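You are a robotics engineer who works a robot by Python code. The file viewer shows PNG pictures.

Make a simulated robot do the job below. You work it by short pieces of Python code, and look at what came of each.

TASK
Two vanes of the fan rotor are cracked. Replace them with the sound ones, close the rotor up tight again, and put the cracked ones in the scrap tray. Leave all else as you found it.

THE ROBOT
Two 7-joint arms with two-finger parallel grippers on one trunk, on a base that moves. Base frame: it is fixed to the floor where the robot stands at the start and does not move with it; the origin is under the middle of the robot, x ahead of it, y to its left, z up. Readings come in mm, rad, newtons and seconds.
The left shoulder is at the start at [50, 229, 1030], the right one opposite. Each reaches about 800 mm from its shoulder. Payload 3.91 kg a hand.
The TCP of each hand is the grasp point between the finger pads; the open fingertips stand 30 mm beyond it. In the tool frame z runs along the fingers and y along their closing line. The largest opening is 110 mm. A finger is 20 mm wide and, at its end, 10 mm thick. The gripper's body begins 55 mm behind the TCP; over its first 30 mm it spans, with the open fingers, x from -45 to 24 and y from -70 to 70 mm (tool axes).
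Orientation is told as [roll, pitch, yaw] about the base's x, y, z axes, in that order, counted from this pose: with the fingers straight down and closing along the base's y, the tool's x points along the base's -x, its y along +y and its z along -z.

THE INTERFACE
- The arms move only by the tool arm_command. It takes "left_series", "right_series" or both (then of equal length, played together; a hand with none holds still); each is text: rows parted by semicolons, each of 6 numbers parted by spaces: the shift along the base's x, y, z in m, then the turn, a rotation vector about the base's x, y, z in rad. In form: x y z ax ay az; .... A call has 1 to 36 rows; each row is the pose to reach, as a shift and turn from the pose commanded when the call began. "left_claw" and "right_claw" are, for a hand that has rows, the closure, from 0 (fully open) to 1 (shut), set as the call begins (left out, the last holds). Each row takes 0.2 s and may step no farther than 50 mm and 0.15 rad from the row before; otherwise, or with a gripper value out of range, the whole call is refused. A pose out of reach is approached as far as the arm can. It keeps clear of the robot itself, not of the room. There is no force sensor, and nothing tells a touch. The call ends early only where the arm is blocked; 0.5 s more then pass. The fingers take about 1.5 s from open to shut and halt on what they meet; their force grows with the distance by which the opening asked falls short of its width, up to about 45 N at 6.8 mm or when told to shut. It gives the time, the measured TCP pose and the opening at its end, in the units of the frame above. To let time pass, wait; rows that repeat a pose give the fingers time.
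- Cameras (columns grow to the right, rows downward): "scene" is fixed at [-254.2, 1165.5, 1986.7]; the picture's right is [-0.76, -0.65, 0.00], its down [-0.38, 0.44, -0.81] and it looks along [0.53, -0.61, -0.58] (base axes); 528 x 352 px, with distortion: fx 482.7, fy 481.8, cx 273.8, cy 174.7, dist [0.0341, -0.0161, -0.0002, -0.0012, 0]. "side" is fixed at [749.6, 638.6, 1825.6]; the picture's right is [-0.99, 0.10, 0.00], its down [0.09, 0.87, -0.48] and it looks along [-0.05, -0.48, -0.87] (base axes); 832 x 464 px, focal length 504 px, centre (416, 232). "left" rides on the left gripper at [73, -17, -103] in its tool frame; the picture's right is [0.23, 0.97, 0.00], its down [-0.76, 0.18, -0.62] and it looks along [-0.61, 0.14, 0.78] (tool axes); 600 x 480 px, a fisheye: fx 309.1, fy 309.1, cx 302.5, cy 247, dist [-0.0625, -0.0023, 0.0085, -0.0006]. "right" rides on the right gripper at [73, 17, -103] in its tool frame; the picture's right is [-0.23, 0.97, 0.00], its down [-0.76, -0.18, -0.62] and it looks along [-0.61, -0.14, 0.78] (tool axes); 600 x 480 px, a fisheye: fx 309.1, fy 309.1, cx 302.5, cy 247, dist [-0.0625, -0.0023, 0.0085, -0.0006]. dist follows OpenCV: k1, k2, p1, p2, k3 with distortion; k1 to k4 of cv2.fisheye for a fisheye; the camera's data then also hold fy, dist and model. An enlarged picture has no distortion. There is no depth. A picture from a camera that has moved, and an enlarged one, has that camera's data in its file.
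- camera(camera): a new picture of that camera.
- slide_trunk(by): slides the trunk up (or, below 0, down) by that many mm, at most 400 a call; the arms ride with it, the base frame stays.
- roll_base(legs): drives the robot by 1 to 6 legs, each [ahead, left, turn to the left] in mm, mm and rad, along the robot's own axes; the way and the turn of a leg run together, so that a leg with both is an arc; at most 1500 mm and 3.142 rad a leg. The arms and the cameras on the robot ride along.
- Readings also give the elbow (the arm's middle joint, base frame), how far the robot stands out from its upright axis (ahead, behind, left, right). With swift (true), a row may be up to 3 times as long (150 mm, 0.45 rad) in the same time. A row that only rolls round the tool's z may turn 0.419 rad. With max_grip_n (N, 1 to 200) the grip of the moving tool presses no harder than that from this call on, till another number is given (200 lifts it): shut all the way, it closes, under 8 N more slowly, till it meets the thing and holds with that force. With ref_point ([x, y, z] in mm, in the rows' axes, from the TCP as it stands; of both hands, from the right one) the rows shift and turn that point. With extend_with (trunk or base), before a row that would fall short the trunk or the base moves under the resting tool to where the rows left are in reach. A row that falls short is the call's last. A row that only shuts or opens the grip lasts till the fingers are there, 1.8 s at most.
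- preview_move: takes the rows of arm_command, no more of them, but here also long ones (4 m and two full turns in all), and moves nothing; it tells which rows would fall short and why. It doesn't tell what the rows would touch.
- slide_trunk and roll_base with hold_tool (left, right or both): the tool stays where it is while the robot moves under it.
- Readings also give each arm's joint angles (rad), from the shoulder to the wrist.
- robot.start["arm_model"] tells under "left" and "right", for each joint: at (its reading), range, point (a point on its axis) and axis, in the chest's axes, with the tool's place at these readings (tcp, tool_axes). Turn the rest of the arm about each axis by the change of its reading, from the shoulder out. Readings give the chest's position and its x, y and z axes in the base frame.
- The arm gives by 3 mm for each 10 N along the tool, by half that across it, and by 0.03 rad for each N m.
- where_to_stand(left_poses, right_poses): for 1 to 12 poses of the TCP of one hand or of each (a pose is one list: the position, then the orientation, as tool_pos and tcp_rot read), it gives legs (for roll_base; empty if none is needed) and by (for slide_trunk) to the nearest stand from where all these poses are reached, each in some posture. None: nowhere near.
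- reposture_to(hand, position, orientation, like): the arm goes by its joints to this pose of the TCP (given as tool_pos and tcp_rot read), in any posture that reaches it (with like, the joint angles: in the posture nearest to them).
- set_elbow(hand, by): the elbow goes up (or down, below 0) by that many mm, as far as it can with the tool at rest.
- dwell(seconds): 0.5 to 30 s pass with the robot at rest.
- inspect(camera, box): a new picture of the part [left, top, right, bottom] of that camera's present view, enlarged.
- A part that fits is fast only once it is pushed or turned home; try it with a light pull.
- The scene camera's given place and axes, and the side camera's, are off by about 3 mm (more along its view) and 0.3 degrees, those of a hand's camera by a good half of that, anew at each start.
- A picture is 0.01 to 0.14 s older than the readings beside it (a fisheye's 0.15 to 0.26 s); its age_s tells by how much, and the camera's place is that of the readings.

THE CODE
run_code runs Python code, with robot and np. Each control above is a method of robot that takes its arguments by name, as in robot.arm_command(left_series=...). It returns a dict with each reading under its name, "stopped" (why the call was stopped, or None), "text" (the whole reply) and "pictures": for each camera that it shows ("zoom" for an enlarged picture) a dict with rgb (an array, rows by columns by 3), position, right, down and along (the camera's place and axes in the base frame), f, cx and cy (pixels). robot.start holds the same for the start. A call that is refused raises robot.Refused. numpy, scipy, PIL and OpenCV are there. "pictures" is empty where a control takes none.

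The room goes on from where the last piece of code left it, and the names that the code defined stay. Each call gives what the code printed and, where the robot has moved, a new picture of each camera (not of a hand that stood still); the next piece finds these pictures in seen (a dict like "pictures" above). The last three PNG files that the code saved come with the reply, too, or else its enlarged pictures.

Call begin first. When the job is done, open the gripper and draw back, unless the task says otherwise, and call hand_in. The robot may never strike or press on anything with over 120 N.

Request:
begin()

```text
The code runs in /workdir/runs/start0.
time_s: 0.0
left_tool_pos: [372.8, 187.5, 1128.0]
left_tcp_rot: [-0.001, 0.001, 0.003]
left_grip_width: 110.0
left_joint angles: [2.222, 0.73, -1.466, 1.693, 2.168, -2.011, 1.129]
left_elbow: [244.1, 421.8, 1182.2]
right_tool_pos: [327.6, -129.3, 1129.5]
right_tcp_rot: [0.002, 0.001, -0.001]
right_grip_width: 109.9
right_joint angles: [2.147, 0.604, -1.279, 1.789, -0.911, 2.011, -1.73]
right_elbow: [271.4, -388.2, 1179.6]
trunk travel left (down, up): [-250.0, 253.0]
robot x, y, heading: [1.9, 0.8, -0.003]
stands out: [418.0, 295.0, 485.0, 456.0]
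chest position: [0.1, -0.8, 1030.1]
chest axes: [[1.0, 0.0, 0.0], [0.0, 1.0, 0.0], [0.0, 0.0, 1.0]]
at 0 s; pictures: scene, right, left, side
```

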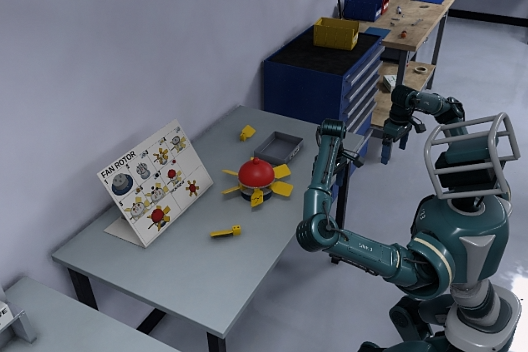

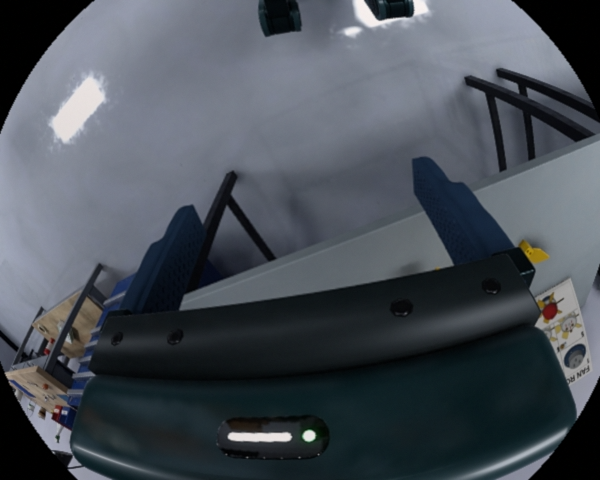

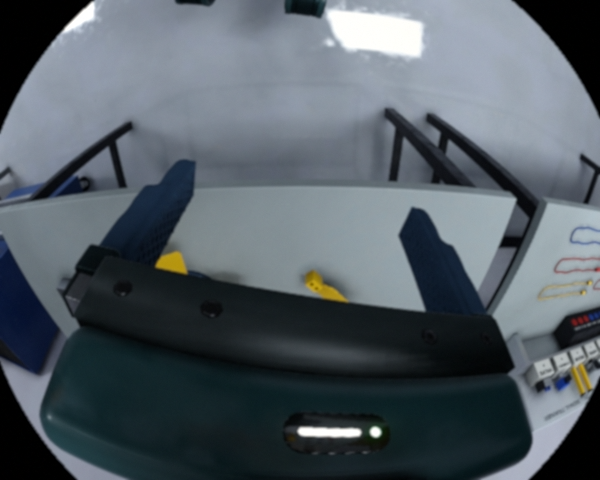

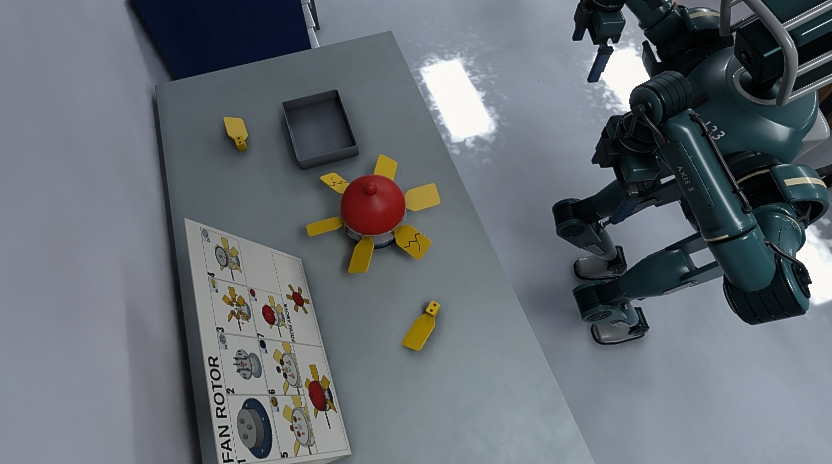

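```python
from PIL import Image
import cv2
def save(p,name):
    Image.fromarray(np.asarray(p['rgb']).astype(np.uint8)).save(name)
r=robot.inspect(camera='scene',box=[90,110,220,255]); save(r['pictures']['zoom'],'a.png')
print(r['pictures']['zoom']['rgb'].shape)
r=robot.inspect(camera='side',box=[180,210,360,464]); save(r['pictures']['zoom'],'b.png')
r=robot.inspect(camera='side',box=[295,140,455,290]); save(r['pictures']['zoom'],'c.png')
print(robot.start['arm_model'])
print(robot.start.keys())
```

```text
(354, 528, 3)
{'left': {'at': [2.2218, 0.7292, -1.46625, 1.69332, 2.167, -2.0101, 1.12905], 'range': [[-1.15192, 2.96706], [-0.40143, 2.56563], [-2.56563, 2.56563], [0.03491, 2.51327], [-2.86234, 2.86234], [-2.00713, 2.00713], [-3.00197, 3.00197]], 'point': [[50.0, 164.6, 0.0], [50.0, 229.0, 0.0], [105.2, 291.0, 42.0], [243.2, 420.7, 149.8], [293.3, 353.6, 200.8], [372.4, 186.8, 287.7], [372.4, 186.8, 232.7]], 'axis': [[0.0, -1.0, 0.0], [-0.606, 0.0, 0.7955], [-0.5932, -0.6662, -0.4519], [0.658, -0.0779, -0.749], [-0.3878, 0.8175, -0.4257], [-0.9036, -0.4284, 0.0004], [0.0001, 0.0006, 1.0]], 'slides': [False, False, False, False, False, False, False], 'tcp': [372.4, 186.7, 97.7], 'tool_axes': [[-1.0, -0.001, 0.0001], [-0.001, 1.0, -0.0006], [-0.0001, -0.0006, -1.0]]}, 'right': {'at': [2.14658, 0.60458, -1.28002, 1.78949, -0.91176, 2.00992, -1.72997], 'range': [[-1.15192, 2.96706], [-0.40143, 2.56563], [-2.56563, 2.56563], [0.03491, 2.51327], [-2.86234, 2.86234], [-2.00713, 2.00713], [-3.00197, 3.00197]], 'point': [[50.0, -164.6, 0.0], [50.0, -229.0, 0.0], [114.2, -281.9, 41.7], [269.9, -389.4, 149.6], [298.5, -311.4, 201.7], [327.9, -129.3, 288.7], [327.9, -129.2, 233.7]], 'axis': [[0.0, -1.0, 0.0], [0.5444, 0.0, -0.8388], [0.6901, -0.5684, 0.4479], [-0.6583, -0.2358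, 0.7149], [0.1438, 0.8928, 0.4269], [-0.9873, 0.1591, -0.0001], [0.0004, 0.0019, -1.0]], 'slides': [False, False, False, False, False, False, False], 'tcp': [328.0, -128.9, 98.7], 'tool_axes': [[-1.0, 0.0006, -0.0004], [0.0006, 1.0, 0.0019], [0.0004, 0.0019, -1.0]]}}
dict_keys(['stopped', 'text', 'time_s', 'left_tool_pos', 'left_tcp_rot', 'left_grip_width', 'left_joint angles', 'left_elbow', 'right_tool_pos', 'right_tcp_rot', 'right_grip_width', 'right_joint angles', 'right_elbow', 'trunk travel left (down, up)', 'robot x, y, heading', 'stands out', 'chest position', 'chest axes', 'pictures', 'arm_model'])
at 0 s; pictures: a.png, b.png, c.png
```

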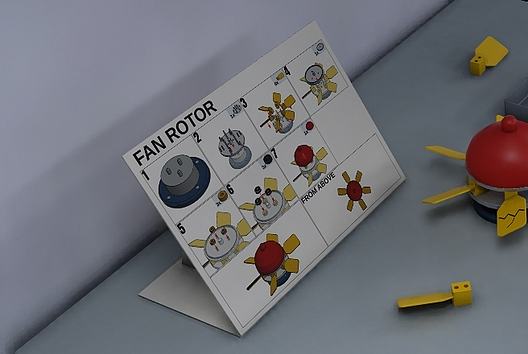

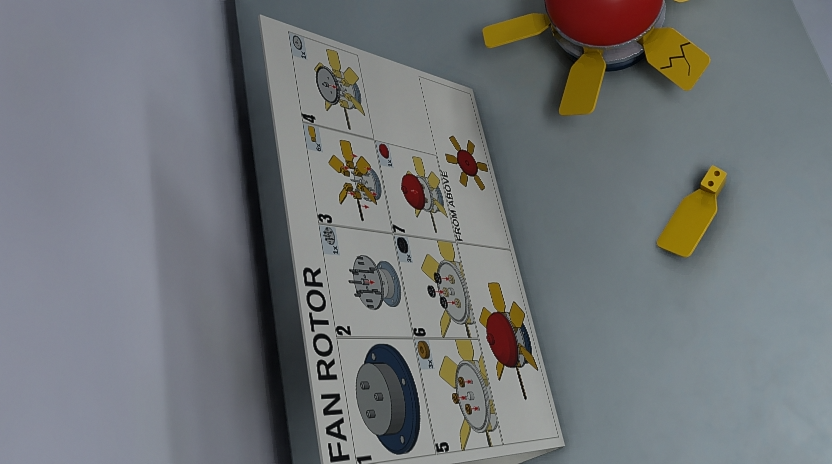

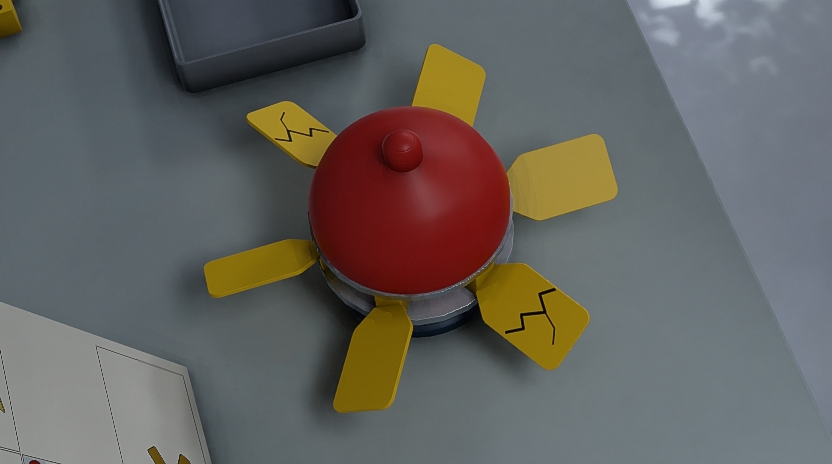

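```python
def zoom(cam,box,name,rot=0):
    r=robot.inspect(camera=cam,box=box); p=r['pictures']['zoom']
    a=np.asarray(p['rgb']).astype(np.uint8)
    if rot: a=np.rot90(a,rot)
    Image.fromarray(np.ascontiguousarray(a)).save(name)
    return p
p=zoom('side',[195,380,335,462],'a.png',-1)
p=zoom('side',[190,315,330,393],'b.png',-1)
p=zoom('side',[180,240,320,328],'c.png',-1)
print(p.keys())
```

```text
dict_keys(['position', 'right', 'down', 'along', 'f', 'cx', 'cy', 'age_s', 'rgb'])
at 0 s; pictures: a.png, b.png, c.png
```

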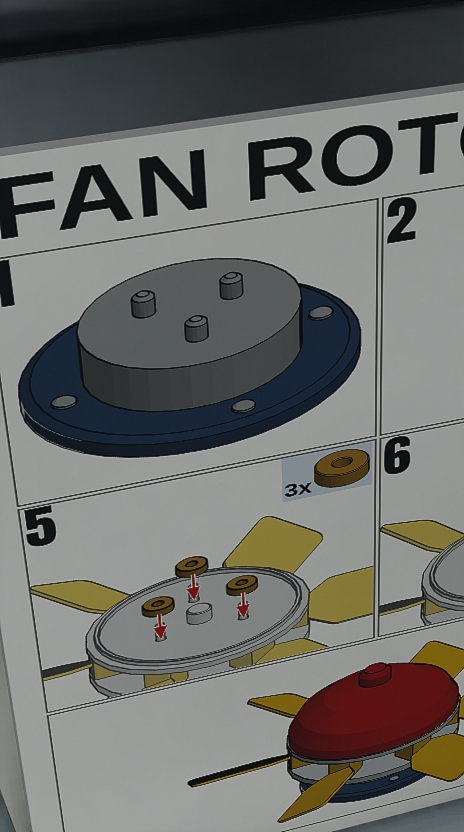

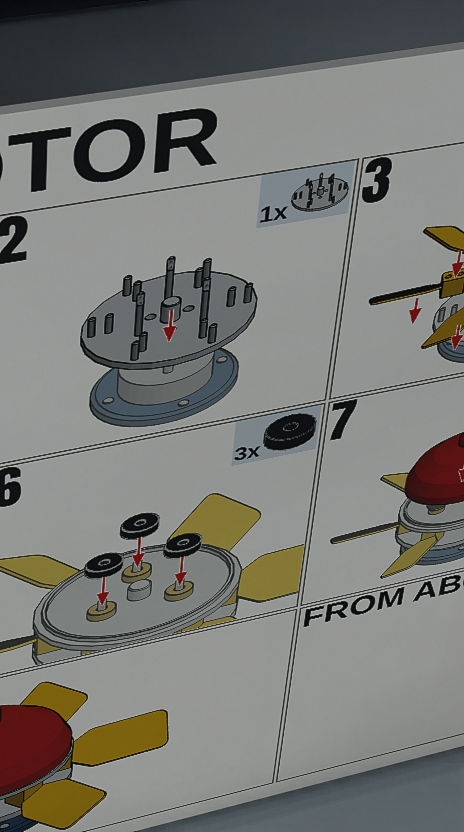

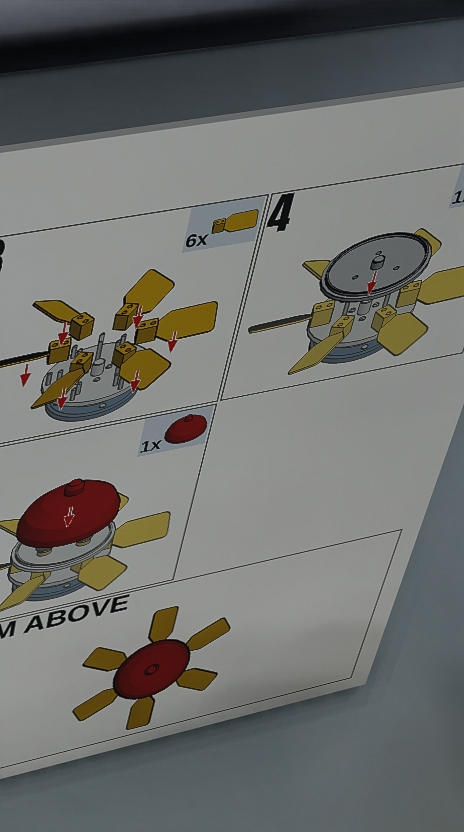

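```python
p=zoom('side',[390,290,460,360],'a.png')
p=zoom('side',[205,105,275,165],'b.png')
p=zoom('scene',[215,145,305,215],'c.png')
for k,v in robot.start['pictures'].items(): print(k,{a:b for a,b in v.items() if a!='rgb'})
```

```text
scene {'position': array([-254.2, 1165.5, 1986.7]), 'right': array([-0.7563, -0.6542,  0.    ]), 'down': array([-0.3808,  0.4402, -0.8132]), 'along': array([ 0.532, -0.615, -0.582]), 'f': 482.7, 'cx': 273.8, 'cy': 174.7, 'fy': 481.8, 'dist': array([ 0.0341, -0.0161, -0.0002, -0.0012,  0.    ]), 'model': 'radial', 'age_s': 0.097}
right {'position': array([ 256.4, -112.5, 1231. ]), 'right': array([0.228 , 0.9737, 0.0036]), 'down': array([ 0.7614, -0.1806,  0.6227]), 'along': array([ 0.6069, -0.1392, -0.7825]), 'f': 309.1, 'cx': 302.5, 'cy': 247.0, 'fy': 309.1, 'dist': array([-0.0625, -0.0023,  0.0085, -0.0006]), 'model': 'fisheye', 'age_s': 0.221}
left {'position': array([ 299.4,  168.8, 1229.8]), 'right': array([-2.266e-01,  9.740e-01,  2.000e-04]), 'down': array([0.7611, 0.177 , 0.624 ]), 'along': array([ 0.6078,  0.1415, -0.7814]), 'f': 309.1, 'cx': 302.5, 'cy': 247.0, 'fy': 309.1, 'dist': array([-0.0625, -0.0023,  0.0085, -0.0006]), 'model': 'fisheye', 'age_s': 0.233}
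side {'position': array([ 749.6,  638.6, 1825.6]), 'right': array([-0.9945,  0.1044,  0.    ]), 'down': array([ 0.0913,  0.87  , -0.4846]), 'along': array([-0.0506, -0.482 , -0.8747]), 'f': 503.9, 'cx': 416.0, 'cy': 232.0, 'age_s': 0.116}
at 0 s; pictures: a.png, b.png, c.png
```

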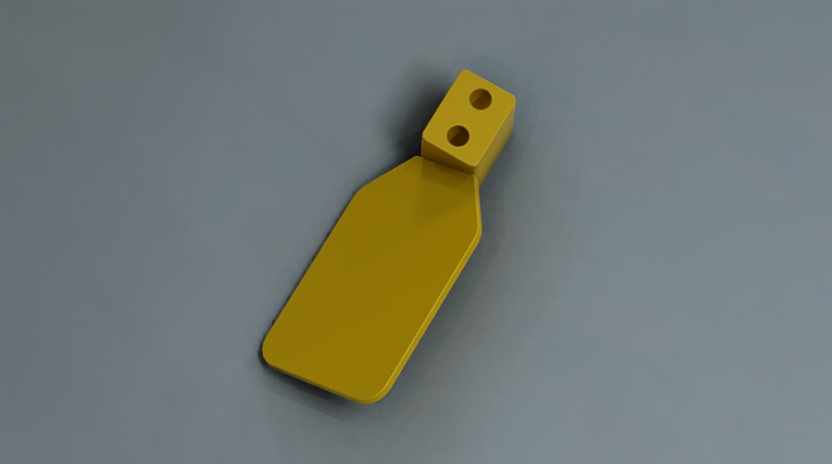

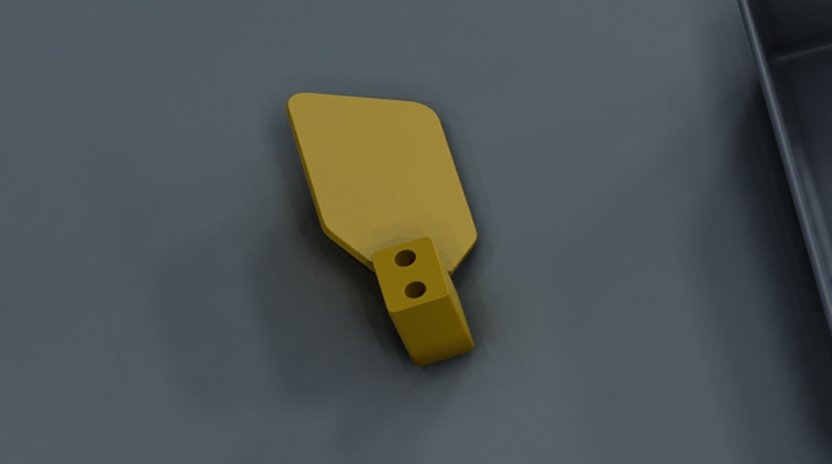

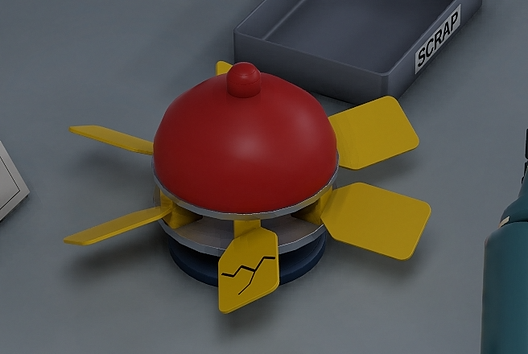

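```python
from scipy.spatial.transform import Rotation as Rot
np.set_printoptions(precision=1,suppress=True,linewidth=160)
def ray(p,u,v):
    f=p['f']; fy=p.get('fy',f); m=p.get('model',None)
    K=np.array([[f,0,p['cx']],[0,fy,p['cy']],[0,0,1.]])
    if m=='fisheye':
        xd=(u-p['cx'])/f; yd=(v-p['cy'])/fy; rd=np.hypot(xd,yd); k=p['dist']; th=rd
        for i in range(30):
            g=th*(1+k[0]*th**2+k[1]*th**4+k[2]*th**6+k[3]*th**8)-rd
            dg=1+3*k[0]*th**2+5*k[1]*th**4+7*k[2]*th**6+9*k[3]*th**8
            th-=g/dg
        s=np.sin(th)/max(rd,1e-9); c=np.array([xd*s,yd*s,np.cos(th)])
    elif m=='radial':
        x=cv2.undistortPoints(np.array([[[u,v]]],float),K,np.array(p['dist'],float))[0,0]; c=np.array([x[0],x[1],1])
    else: c=np.array([(u-p['cx'])/f,(v-p['cy'])/fy,1])
    d=c[0]*np.array(p['right'])+c[1]*np.array(p['down'])+c[2]*np.array(p['along'])
    return np.array(p['position'],float),d/np.linalg.norm(d)
def proj(p,X):
    X=np.atleast_2d(np.array(X,float))-np.array(p['position'])
    c=np.stack([X@np.array(p['right']),X@np.array(p['down']),X@np.array(p['along'])],1)
    f=p['f']; fy=p.get('fy',f); m=p.get('model',None)
    if m=='fisheye':
        r=np.hypot(c[:,0],c[:,1]); th=np.arctan2(r,c[:,2]); k=p['dist']
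        td=th*(1+k[0]*th**2+k[1]*th**4+k[2]*th**6+k[3]*th**8); x=c[:,0]/np.maximum(r,1e-9)*td; y=c[:,1]/np.maximum(r,1e-9)*td
    else:
        x=c[:,0]/c[:,2]; y=c[:,1]/c[:,2]
        if m=='radial':
            k=p['dist']; r2=x*x+y*y; s=1+k[0]*r2+k[1]*r2*r2+k[4]*r2**3
            x,y=x*s+2*k[2]*x*y+k[3]*(r2+2*x*x), y*s+k[2]*(r2+2*y*y)+2*k[3]*x*y
    return np.stack([x*f+p['cx'],y*fy+p['cy']],1)
def onz(p,u,v,z):
    o,d=ray(p,u,v); return o+d*(z-o[2])/d[2]
def tri(obs):
    A=np.zeros((3,3)); b=np.zeros(3); R=[]
    for p,u,v in obs:
        o,d=ray(p,u,v); M=np.eye(3)-np.outer(d,d); A+=M; b+=M@o; R.append((o,M))
    X=np.linalg.solve(A,b)
    return X,[round(float(np.linalg.norm(M@(X-o))),2) for o,M in R]
S=robot.start['pictures']['side']; C=robot.start['pictures']['scene']
zs=robot.inspect(camera='side',box=[295,140,455,290])['pictures']['zoom']
zc=robot.inspect(camera='scene',box=[215,145,305,215])['pictures']['zoom']
print('knob',tri([(zs,402,150),(zc,244,79)]))
print('crack fork',tri([(zs,545,313),(zc,254,271)]))
print('table corner',tri([(S,156,85),(C,241,105)]))
print('table corner',tri([(S,391,31),(C,323,125)]))
print('spare1',tri([(S,433,307),(C,236,229)]))
print('spare2',tri([(S,240,142),(C,243,134)]))
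print('tray corner',tri([(S,357,146),(C,285,158)]))
```

```text
knob (array([783. ,  63.6, 973.2]), [4.22, 4.22])
crack fork (array([697.8, 147.6, 885.2]), [4.66, 4.66])
table corner (array([1341.9, -426.7,  828. ]), [6.36, 6.36])
table corner (array([ 711.6, -281.7, 1033.2]), [31.83, 31.83])
spare1 (array([678.9, 281.9, 839.5]), [6.89, 6.89])
spare2 (array([1094.7, -183.9,  857.2]), [4.38, 4.38])
tray corner (array([ 810.3, -137. ,  869.4]), [0.27, 0.27])
at 0 s; pictures: 011_zoom.png, 012_zoom.png
```

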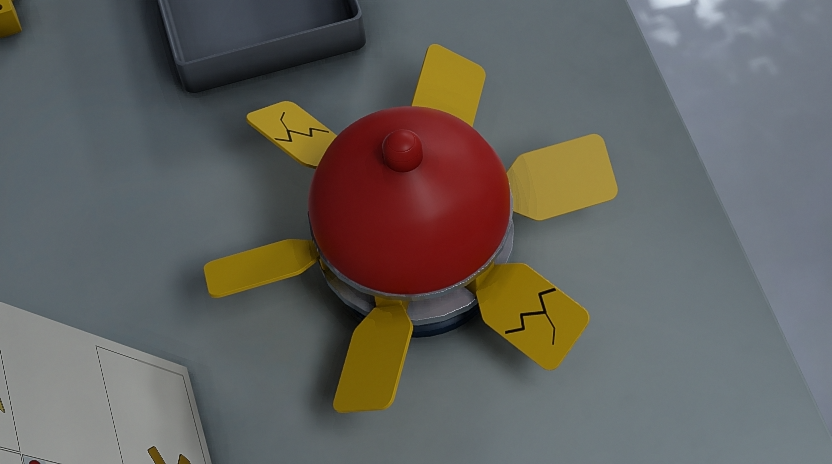

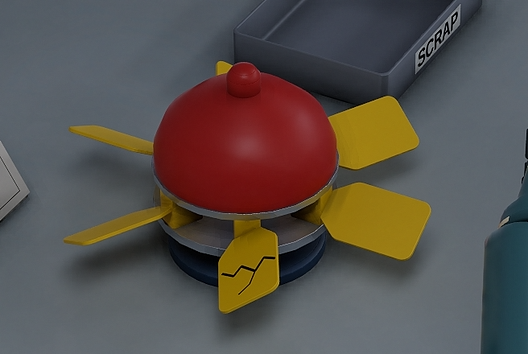

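```python
def ortho(p,x0,x1,y0,y1,z,s=1.0,grid=50,name=None):
    # image: up=+x, left=+y ; s px per mm
    H=int((x1-x0)*s); W=int((y1-y0)*s)
    xs=x1-(np.arange(H)+0.5)/s; ys=y1-(np.arange(W)+0.5)/s
    X,Y=np.meshgrid(xs,ys,indexing='ij')
    uv=proj(p,np.stack([X.ravel(),Y.ravel(),np.full(X.size,z)],1)).astype(np.float32)
    im=cv2.remap(np.asarray(p['rgb']).astype(np.uint8),uv[:,0].reshape(H,W),uv[:,1].reshape(H,W),cv2.INTER_CUBIC)
    if grid:
        for x in np.arange(np.ceil(x0/grid)*grid,x1,grid):
            r=int((x1-x)*s); im[min(r,H-1),::4]=(0,255,255); cv2.putText(im,str(int(x)),(0,r),0,0.35,(0,255,0),1)
        for y in np.arange(np.ceil(y0/grid)*grid,y1,grid):
            c=int((y1-y)*s); im[::4,min(c,W-1)]=(0,255,255); cv2.putText(im,str(int(y)),(c,10),0,0.35,(0,255,0),1)
    if name: Image.fromarray(im).save(name)
    return im
ortho(S,350,1400,-550,650,820,0.8,100,'a.png')
for uv in [(156,85),(391,31),(594,463)]: print(onz(S,*uv,820))
print(robot.where_to_stand(left_poses=[[783,64,1000,0,0,0],[783,64,900,0,0,0],[680,280,840,0,0,0]],right_poses=[[783,64,1000,0,0,0],[1095,-184,840,0,0,0]]))
```

```text
[1347.3 -444.3  820. ]
[ 694.  -592.5  820. ]
[419.5 596.2 820. ]
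{'stopped': None, 'text': 'legs: [[375.0, -75.0, 0.0], [0.0, 0.0, 0.524]]\nby: 100.0', 'legs': [[375.0, -75.0, 0.0], [0.0, 0.0, 0.524]], 'by': 100.0, 'pictures': {}}
at 0 s; pictures: scene, side, a.png
```

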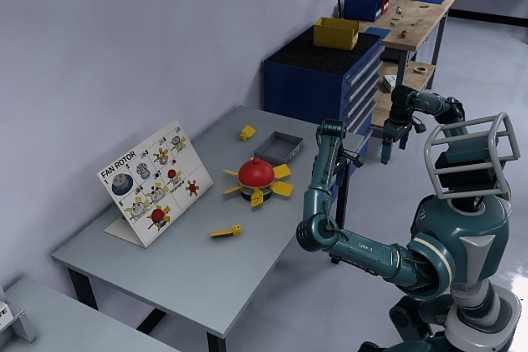

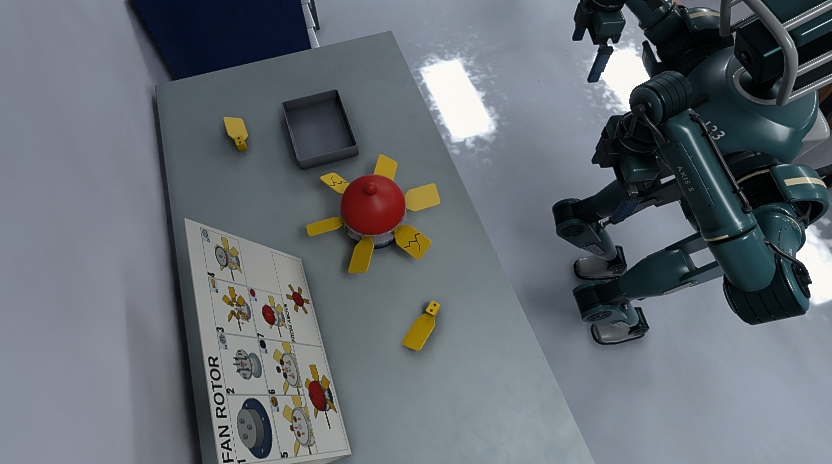

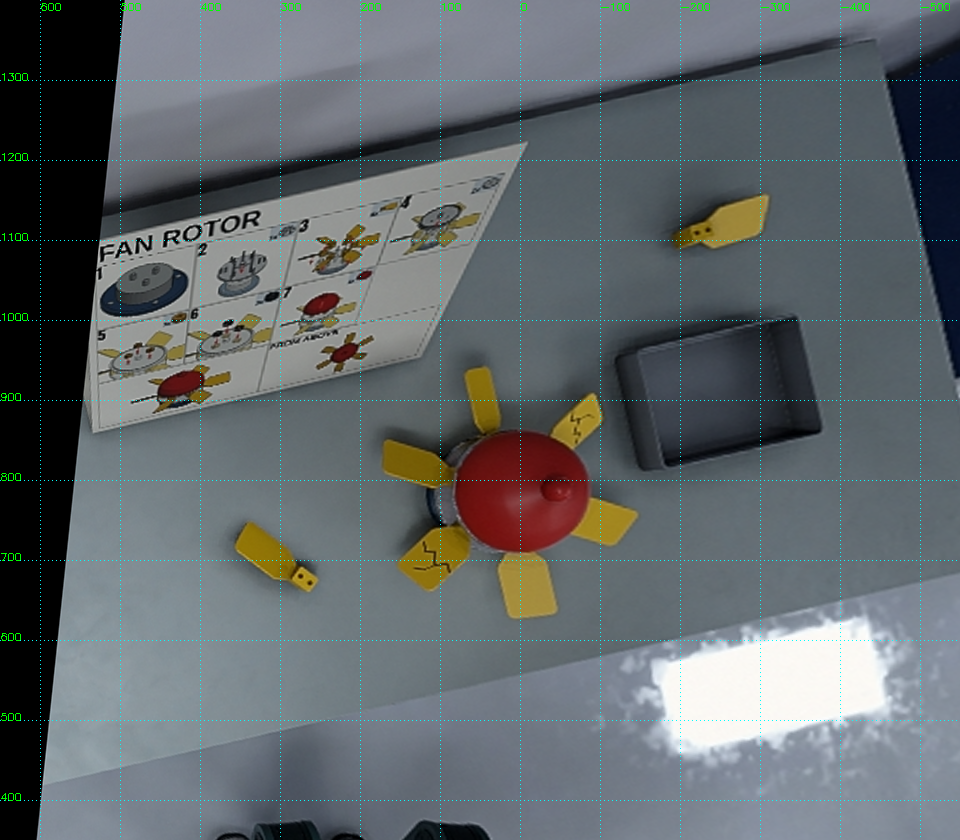

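```python
r=robot.slide_trunk(by=100); print(r['text'])
r=robot.roll_base(legs=[[0,0,0.227],[270,-90,0]]); print(r['text'])
```

```text
time_s: 1.8
left_tool_pos: [371.3, 186.9, 1226.4]
left_tcp_rot: [-0.001, 0.003, 0.003]
left_grip_width: 110.0
left_joint angles: [2.225, 0.728, -1.468, 1.691, 2.169, -2.011, 1.127]
left_elbow: [243.6, 418.4, 1280.5]
right_tool_pos: [328.4, -129.5, 1227.4]
right_tcp_rot: [0.002, 0.001, -0.003]
right_grip_width: 109.9
right_joint angles: [2.147, 0.602, -1.278, 1.785, -0.911, 2.012, -1.73]
right_elbow: [271.5, -388.9, 1276.6]
trunk travel left (down, up): [-350.0, 153.0]
robot x, y, heading: [1.9, 0.8, -0.003]
stands out: [418.0, 295.0, 485.0, 455.0]
chest position: [-0.3, 0.0, 1128.0]
chest axes: [[1.0, 0.0, -0.0002], [0.0, 1.0, 0.0], [0.0002, 0.0, 1.0]]
time_s: 4.8
left_tool_pos: [596.7, 237.1, 1227.4]
left_tcp_rot: [-0.001, 0.001, 0.226]
left_grip_width: 110.0
left_joint angles: [2.225, 0.726, -1.468, 1.688, 2.169, -2.012, 1.127]
left_elbow: [421.1, 435.5, 1275.4]
right_tool_pos: [623.6, -81.6, 1229.0]
right_tcp_rot: [0.001, 0.0, 0.225]
right_grip_width: 109.9
right_joint angles: [2.149, 0.602, -1.278, 1.785, -0.911, 2.014, -1.73]
right_elbow: [624.2, -350.6, 1277.2]
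trunk travel left (down, up): [-348.0, 155.0]
robot x, y, heading: [275.4, -26.8, 0.226]
stands out: [418.0, 295.0, 485.0, 455.0]
chest position: [276.0, -29.8, 1128.4]
chest axes: [[0.9747, 0.2233, -0.0003], [-0.2233, 0.9747, 0.0001], [0.0004, 0.0, 1.0]]
at 5 s; pictures: scene, right, left, side
```

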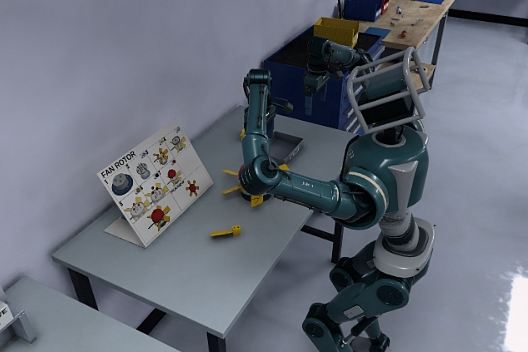

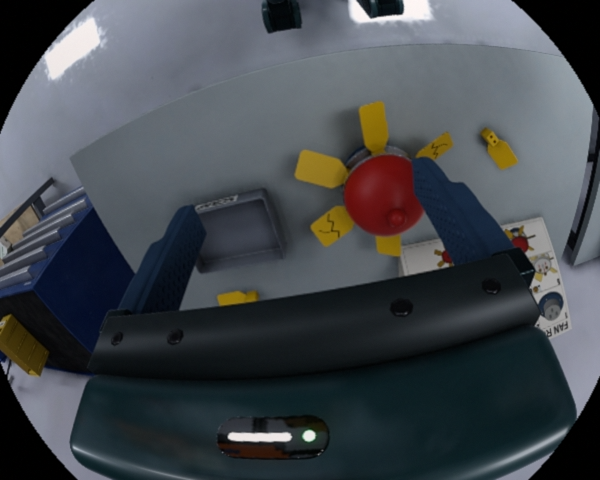

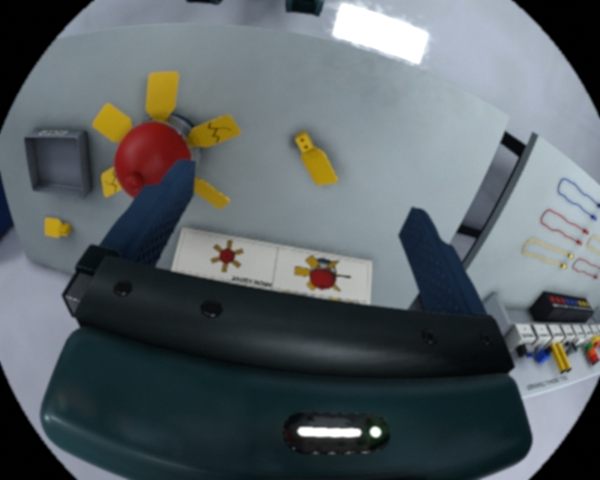

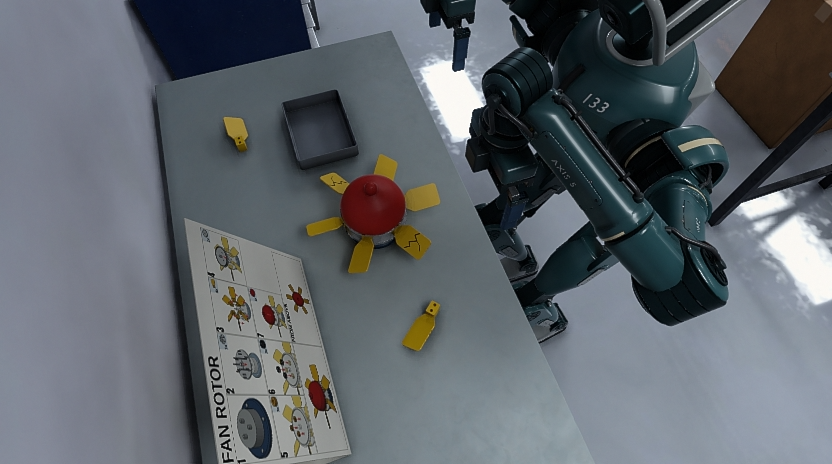

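```python
R0=np.diag([-1.,1,-1])
ST={}
def upd(r):
    for k,v in r.items():
        if k not in('pictures','text'): ST[k]=v
    return r
upd(r)
def RM(rpy): return Rot.from_euler('xyz',rpy).as_matrix()@R0
def RPY(R): return Rot.from_matrix(R@R0.T).as_euler('xyz')
def pose(h): return np.array(ST[h+'_tool_pos'],float),RM(ST[h+'_tcp_rot'])
def rows2s(rows): return '; '.join(' '.join('%.5f'%x for x in row) for row in rows)
def show(h):
    print(h,np.array(ST[h+'_tool_pos']),['%.3f'%x for x in ST[h+'_tcp_rot']],'w',ST[h+'_grip_width'],'j',['%.2f'%x for x in ST[h+'_joint angles']],'t',ST['time_s'],'STOP' if ST['stopped'] else '',ST['stopped'] or '')
def mkrows(dp,dr,step=30,astep=0.12,hold=0):
    dp=np.array(dp,float); dr=np.array(dr,float)
    n=max(1,int(np.ceil(np.linalg.norm(dp)/step)),int(np.ceil(np.linalg.norm(dr)/astep)))
    rows=[np.r_[dp*i/n/1000,dr*i/n] for i in range(1,n+1)]
    return rows+[rows[-1]]*hold
def send(h,rows,claw=None,**kw):
    a={h+'_series':rows2s(rows)}
    if claw is not None: a[h+'_claw']=float(claw)
    r=upd(robot.arm_command(**a,**kw)); ST['last']=r
    return r
def rel(h,dp=(0,0,0),dr=(0,0,0),step=30,astep=0.12,claw=None,hold=0,q=False,**kw):
    dp=np.array(dp,float); dr=np.array(dr,float)
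    n=len(mkrows(dp,dr,step,astep)); k=int(np.ceil(n/(36-hold)))
    for i in range(k):
        r=send(h,mkrows(dp/k,dr/k,step,astep,hold),claw,**kw)
        if r['stopped']: break
    if not q or r['stopped']: show(h)
    return r
def delta(h,pos=None,rpy=None):
    p,R=pose(h)
    dp=np.zeros(3) if pos is None else np.array(pos,float)-p
    if rpy is None: dr=np.zeros(3)
    else:
        Rt=RM(rpy) if np.ndim(rpy)==1 else rpy
        dr=Rot.from_matrix(Rt@R.T).as_rotvec()
    return dp,dr
def mv(h,pos=None,rpy=None,fine=0,**kw):
    q=kw.pop('q',False)
    dp,dr=delta(h,pos,rpy); r=rel(h,dp,dr,q=True,**kw)
    for i in range(fine):
        if r['stopped']: break
        dp,dr=delta(h,pos,rpy)
        if np.linalg.norm(dp)<0.3 and np.linalg.norm(dr)<0.003: break
        r=rel(h,dp,dr,q=True)
    if not q: show(h)
    return r
def prev(h,pos=None,rpy=None):
    dp,dr=delta(h,pos,rpy)
    print(robot.preview_move(**{h+'_series':rows2s([np.r_[dp/1000,dr]])})['text'])
def grip(h,width,n=None,**kw):
    if n is not None: kw['max_grip_n']=n
    r=send(h,[np.zeros(6)],claw=min(1,max(0,1-width/110)),**kw); show(h); return r
def cam(c):
    r=upd(robot.camera(camera=c)); return r['pictures'][c]
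HD=0.226
def zoomat(c,X,half,name=None,p=None):
    p=p or cam(c); u,v=proj(p,X)[0]; H,W=np.asarray(p['rgb']).shape[:2]
    hx=half*W/H
    u=min(max(u,hx),W-hx); v=min(max(v,half),H-half)
    z=robot.inspect(camera=c,box=[int(round(u-hx)),int(round(v-half)),int(round(u+hx)),int(round(v+half))])['pictures']['zoom']
    if name: save(z,name)
    return z
mv('left',[540,330,1180],[0,0,HD])
mv('right',[735,35,1090],[0,0,HD],fine=1)
z1=zoomat('right',[783,64,940],110,'a.png')
print({k:v for k,v in z1.items() if k!='rgb'})
```

```text
left [ 539.5  329.3 1180.4] ['-0.002', '0.001', '0.224'] w 110.0 j ['2.44', '1.10', '-1.77', '1.93', '2.16', '-1.96', '0.91'] t 6.1  
right [ 735.2   33.1 1088.9] ['0.001', '0.000', '0.225'] w 109.9 j ['1.98', '0.33', '-1.66', '1.49', '-1.18', '1.65', '-1.98'] t 8.7  
{'position': array([ 659.7,   33.6, 1192.7]), 'right': array([0., 1., 0.]), 'down': array([ 0.8, -0. ,  0.6]), 'along': array([ 0.6, -0. , -0.8]), 'f': 510.4, 'cx': 212.1, 'cy': 462.2, 'age_s': 0.212}
at 9 s; pictures: scene, right, left, side, a.png
```

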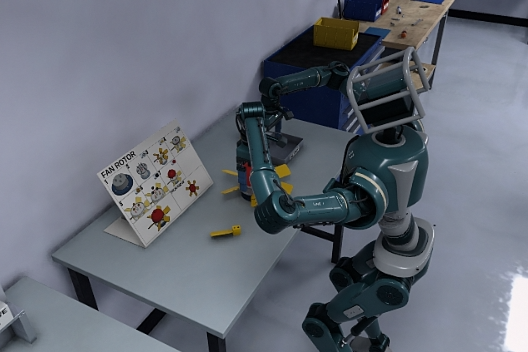

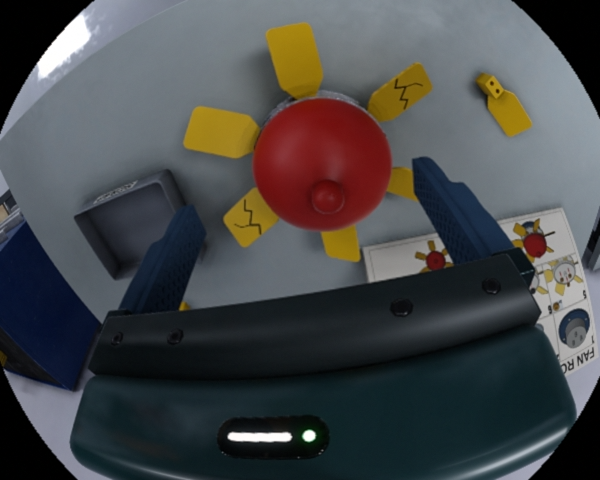

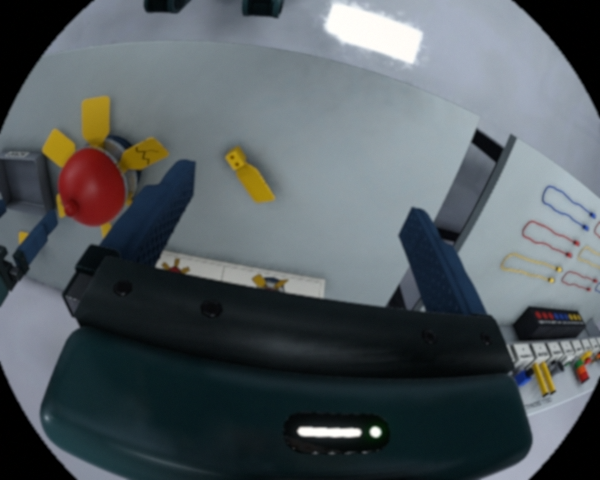

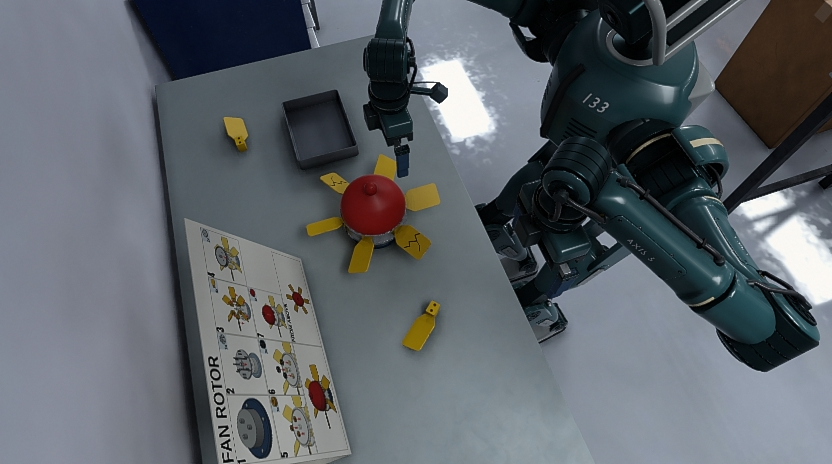

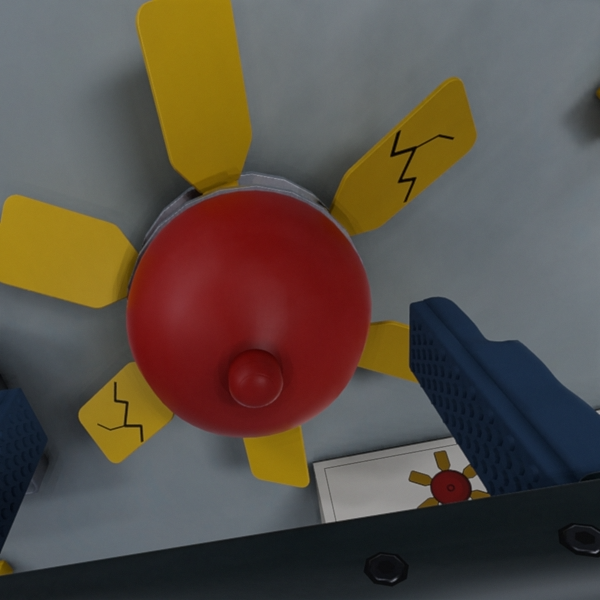

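```python
import time
t0=time.time()
V=[]
def yawto(h,yaw,pos=None,cur=None,**kw):
    # unwrapped yaw move (keeps tool vertical)
    p,R=pose(h); y0=YAW[h]
    ym=RPY(R)[2]; y0=y0+((ym-y0+np.pi)%(2*np.pi)-np.pi)
    n=int(np.ceil(abs(yaw-y0)/2.5)) or 1
    q=kw.pop('q',False); fine=kw.pop('fine',0)
    for i in range(1,n+1):
        yy=y0+(yaw-y0)*i/n
        pp=p if pos is None else p+(np.array(pos)-p)*i/n
        r=mv(h,pp,[0,0,yy],q=True,fine=fine if i==n else 0,**kw); YAW[h]=yy
        if r['stopped']: break
    if not q: show(h)
    return r
YAW={'left':HD,'right':HD}
for yaw in [0.9,-0.3,-1.5,-2.7]:
    yawto('right',yaw,[783,64,1050],astep=0.14)
    p=cam('right')
    V.append(dict(pose=pose('right'),full=p,knob=zoomat('right',[783,64,975],50,p=p),c1=zoomat('right',[698,147,885],50,p=p),c2=zoomat('right',[860,-15,885],50,p=p)))
def mont(ps,name,cols=2,s=1.0):
    ims=[np.asarray(p['rgb'] if isinstance(p,dict) else p).astype(np.uint8) for p in ps]
    if s!=1: ims=[cv2.resize(i,None,fx=s,fy=s,interpolation=cv2.INTER_AREA) for i in ims]
    h=max(i.shape[0] for i in ims); w=max(i.shape[1] for i in ims); rows=int(np.ceil(len(ims)/cols))
    M=np.zeros((h*rows,w*cols,3),np.uint8)
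    for k,i in enumerate(ims): M[(k//cols)*h:(k//cols)*h+i.shape[0],(k%cols)*w:(k%cols)*w+i.shape[1]]=i
    Image.fromarray(M).save(name)
mont([v['knob'] for v in V],'a.png'); mont([v['c1'] for v in V],'b.png'); mont([v['c2'] for v in V],'c.png')
print(time.time()-t0)
```

```text
right [ 783.4   63.5 1049.8] ['0.000', '0.000', '0.903'] w 109.9 j ['1.86', '0.20', '-1.66', '1.24', '-1.29', '1.64', '-2.78'] t 10.2  
right [ 784.    64.4 1051.2] ['-0.002', '-0.002', '-0.305'] w 109.9 j ['1.92', '0.19', '-1.75', '1.23', '-1.22', '1.59', '-1.59'] t 12.4  
right [ 782.1   64.9 1049.6] ['0.004', '-0.001', '-1.497'] w 109.9 j ['1.98', '0.17', '-1.85', '1.24', '-1.13', '1.52', '-0.42'] t 14.6  
right [ 783.2   64.9 1050.9] ['-0.006', '0.005', '-2.706'] w 109.9 j ['2.08', '0.14', '-2.02', '1.24', '-0.97', '1.42', '0.73'] t 16.8  
28.96760129928589
at 17 s; pictures: scene, right, side, a.png, b.png, c.png
```

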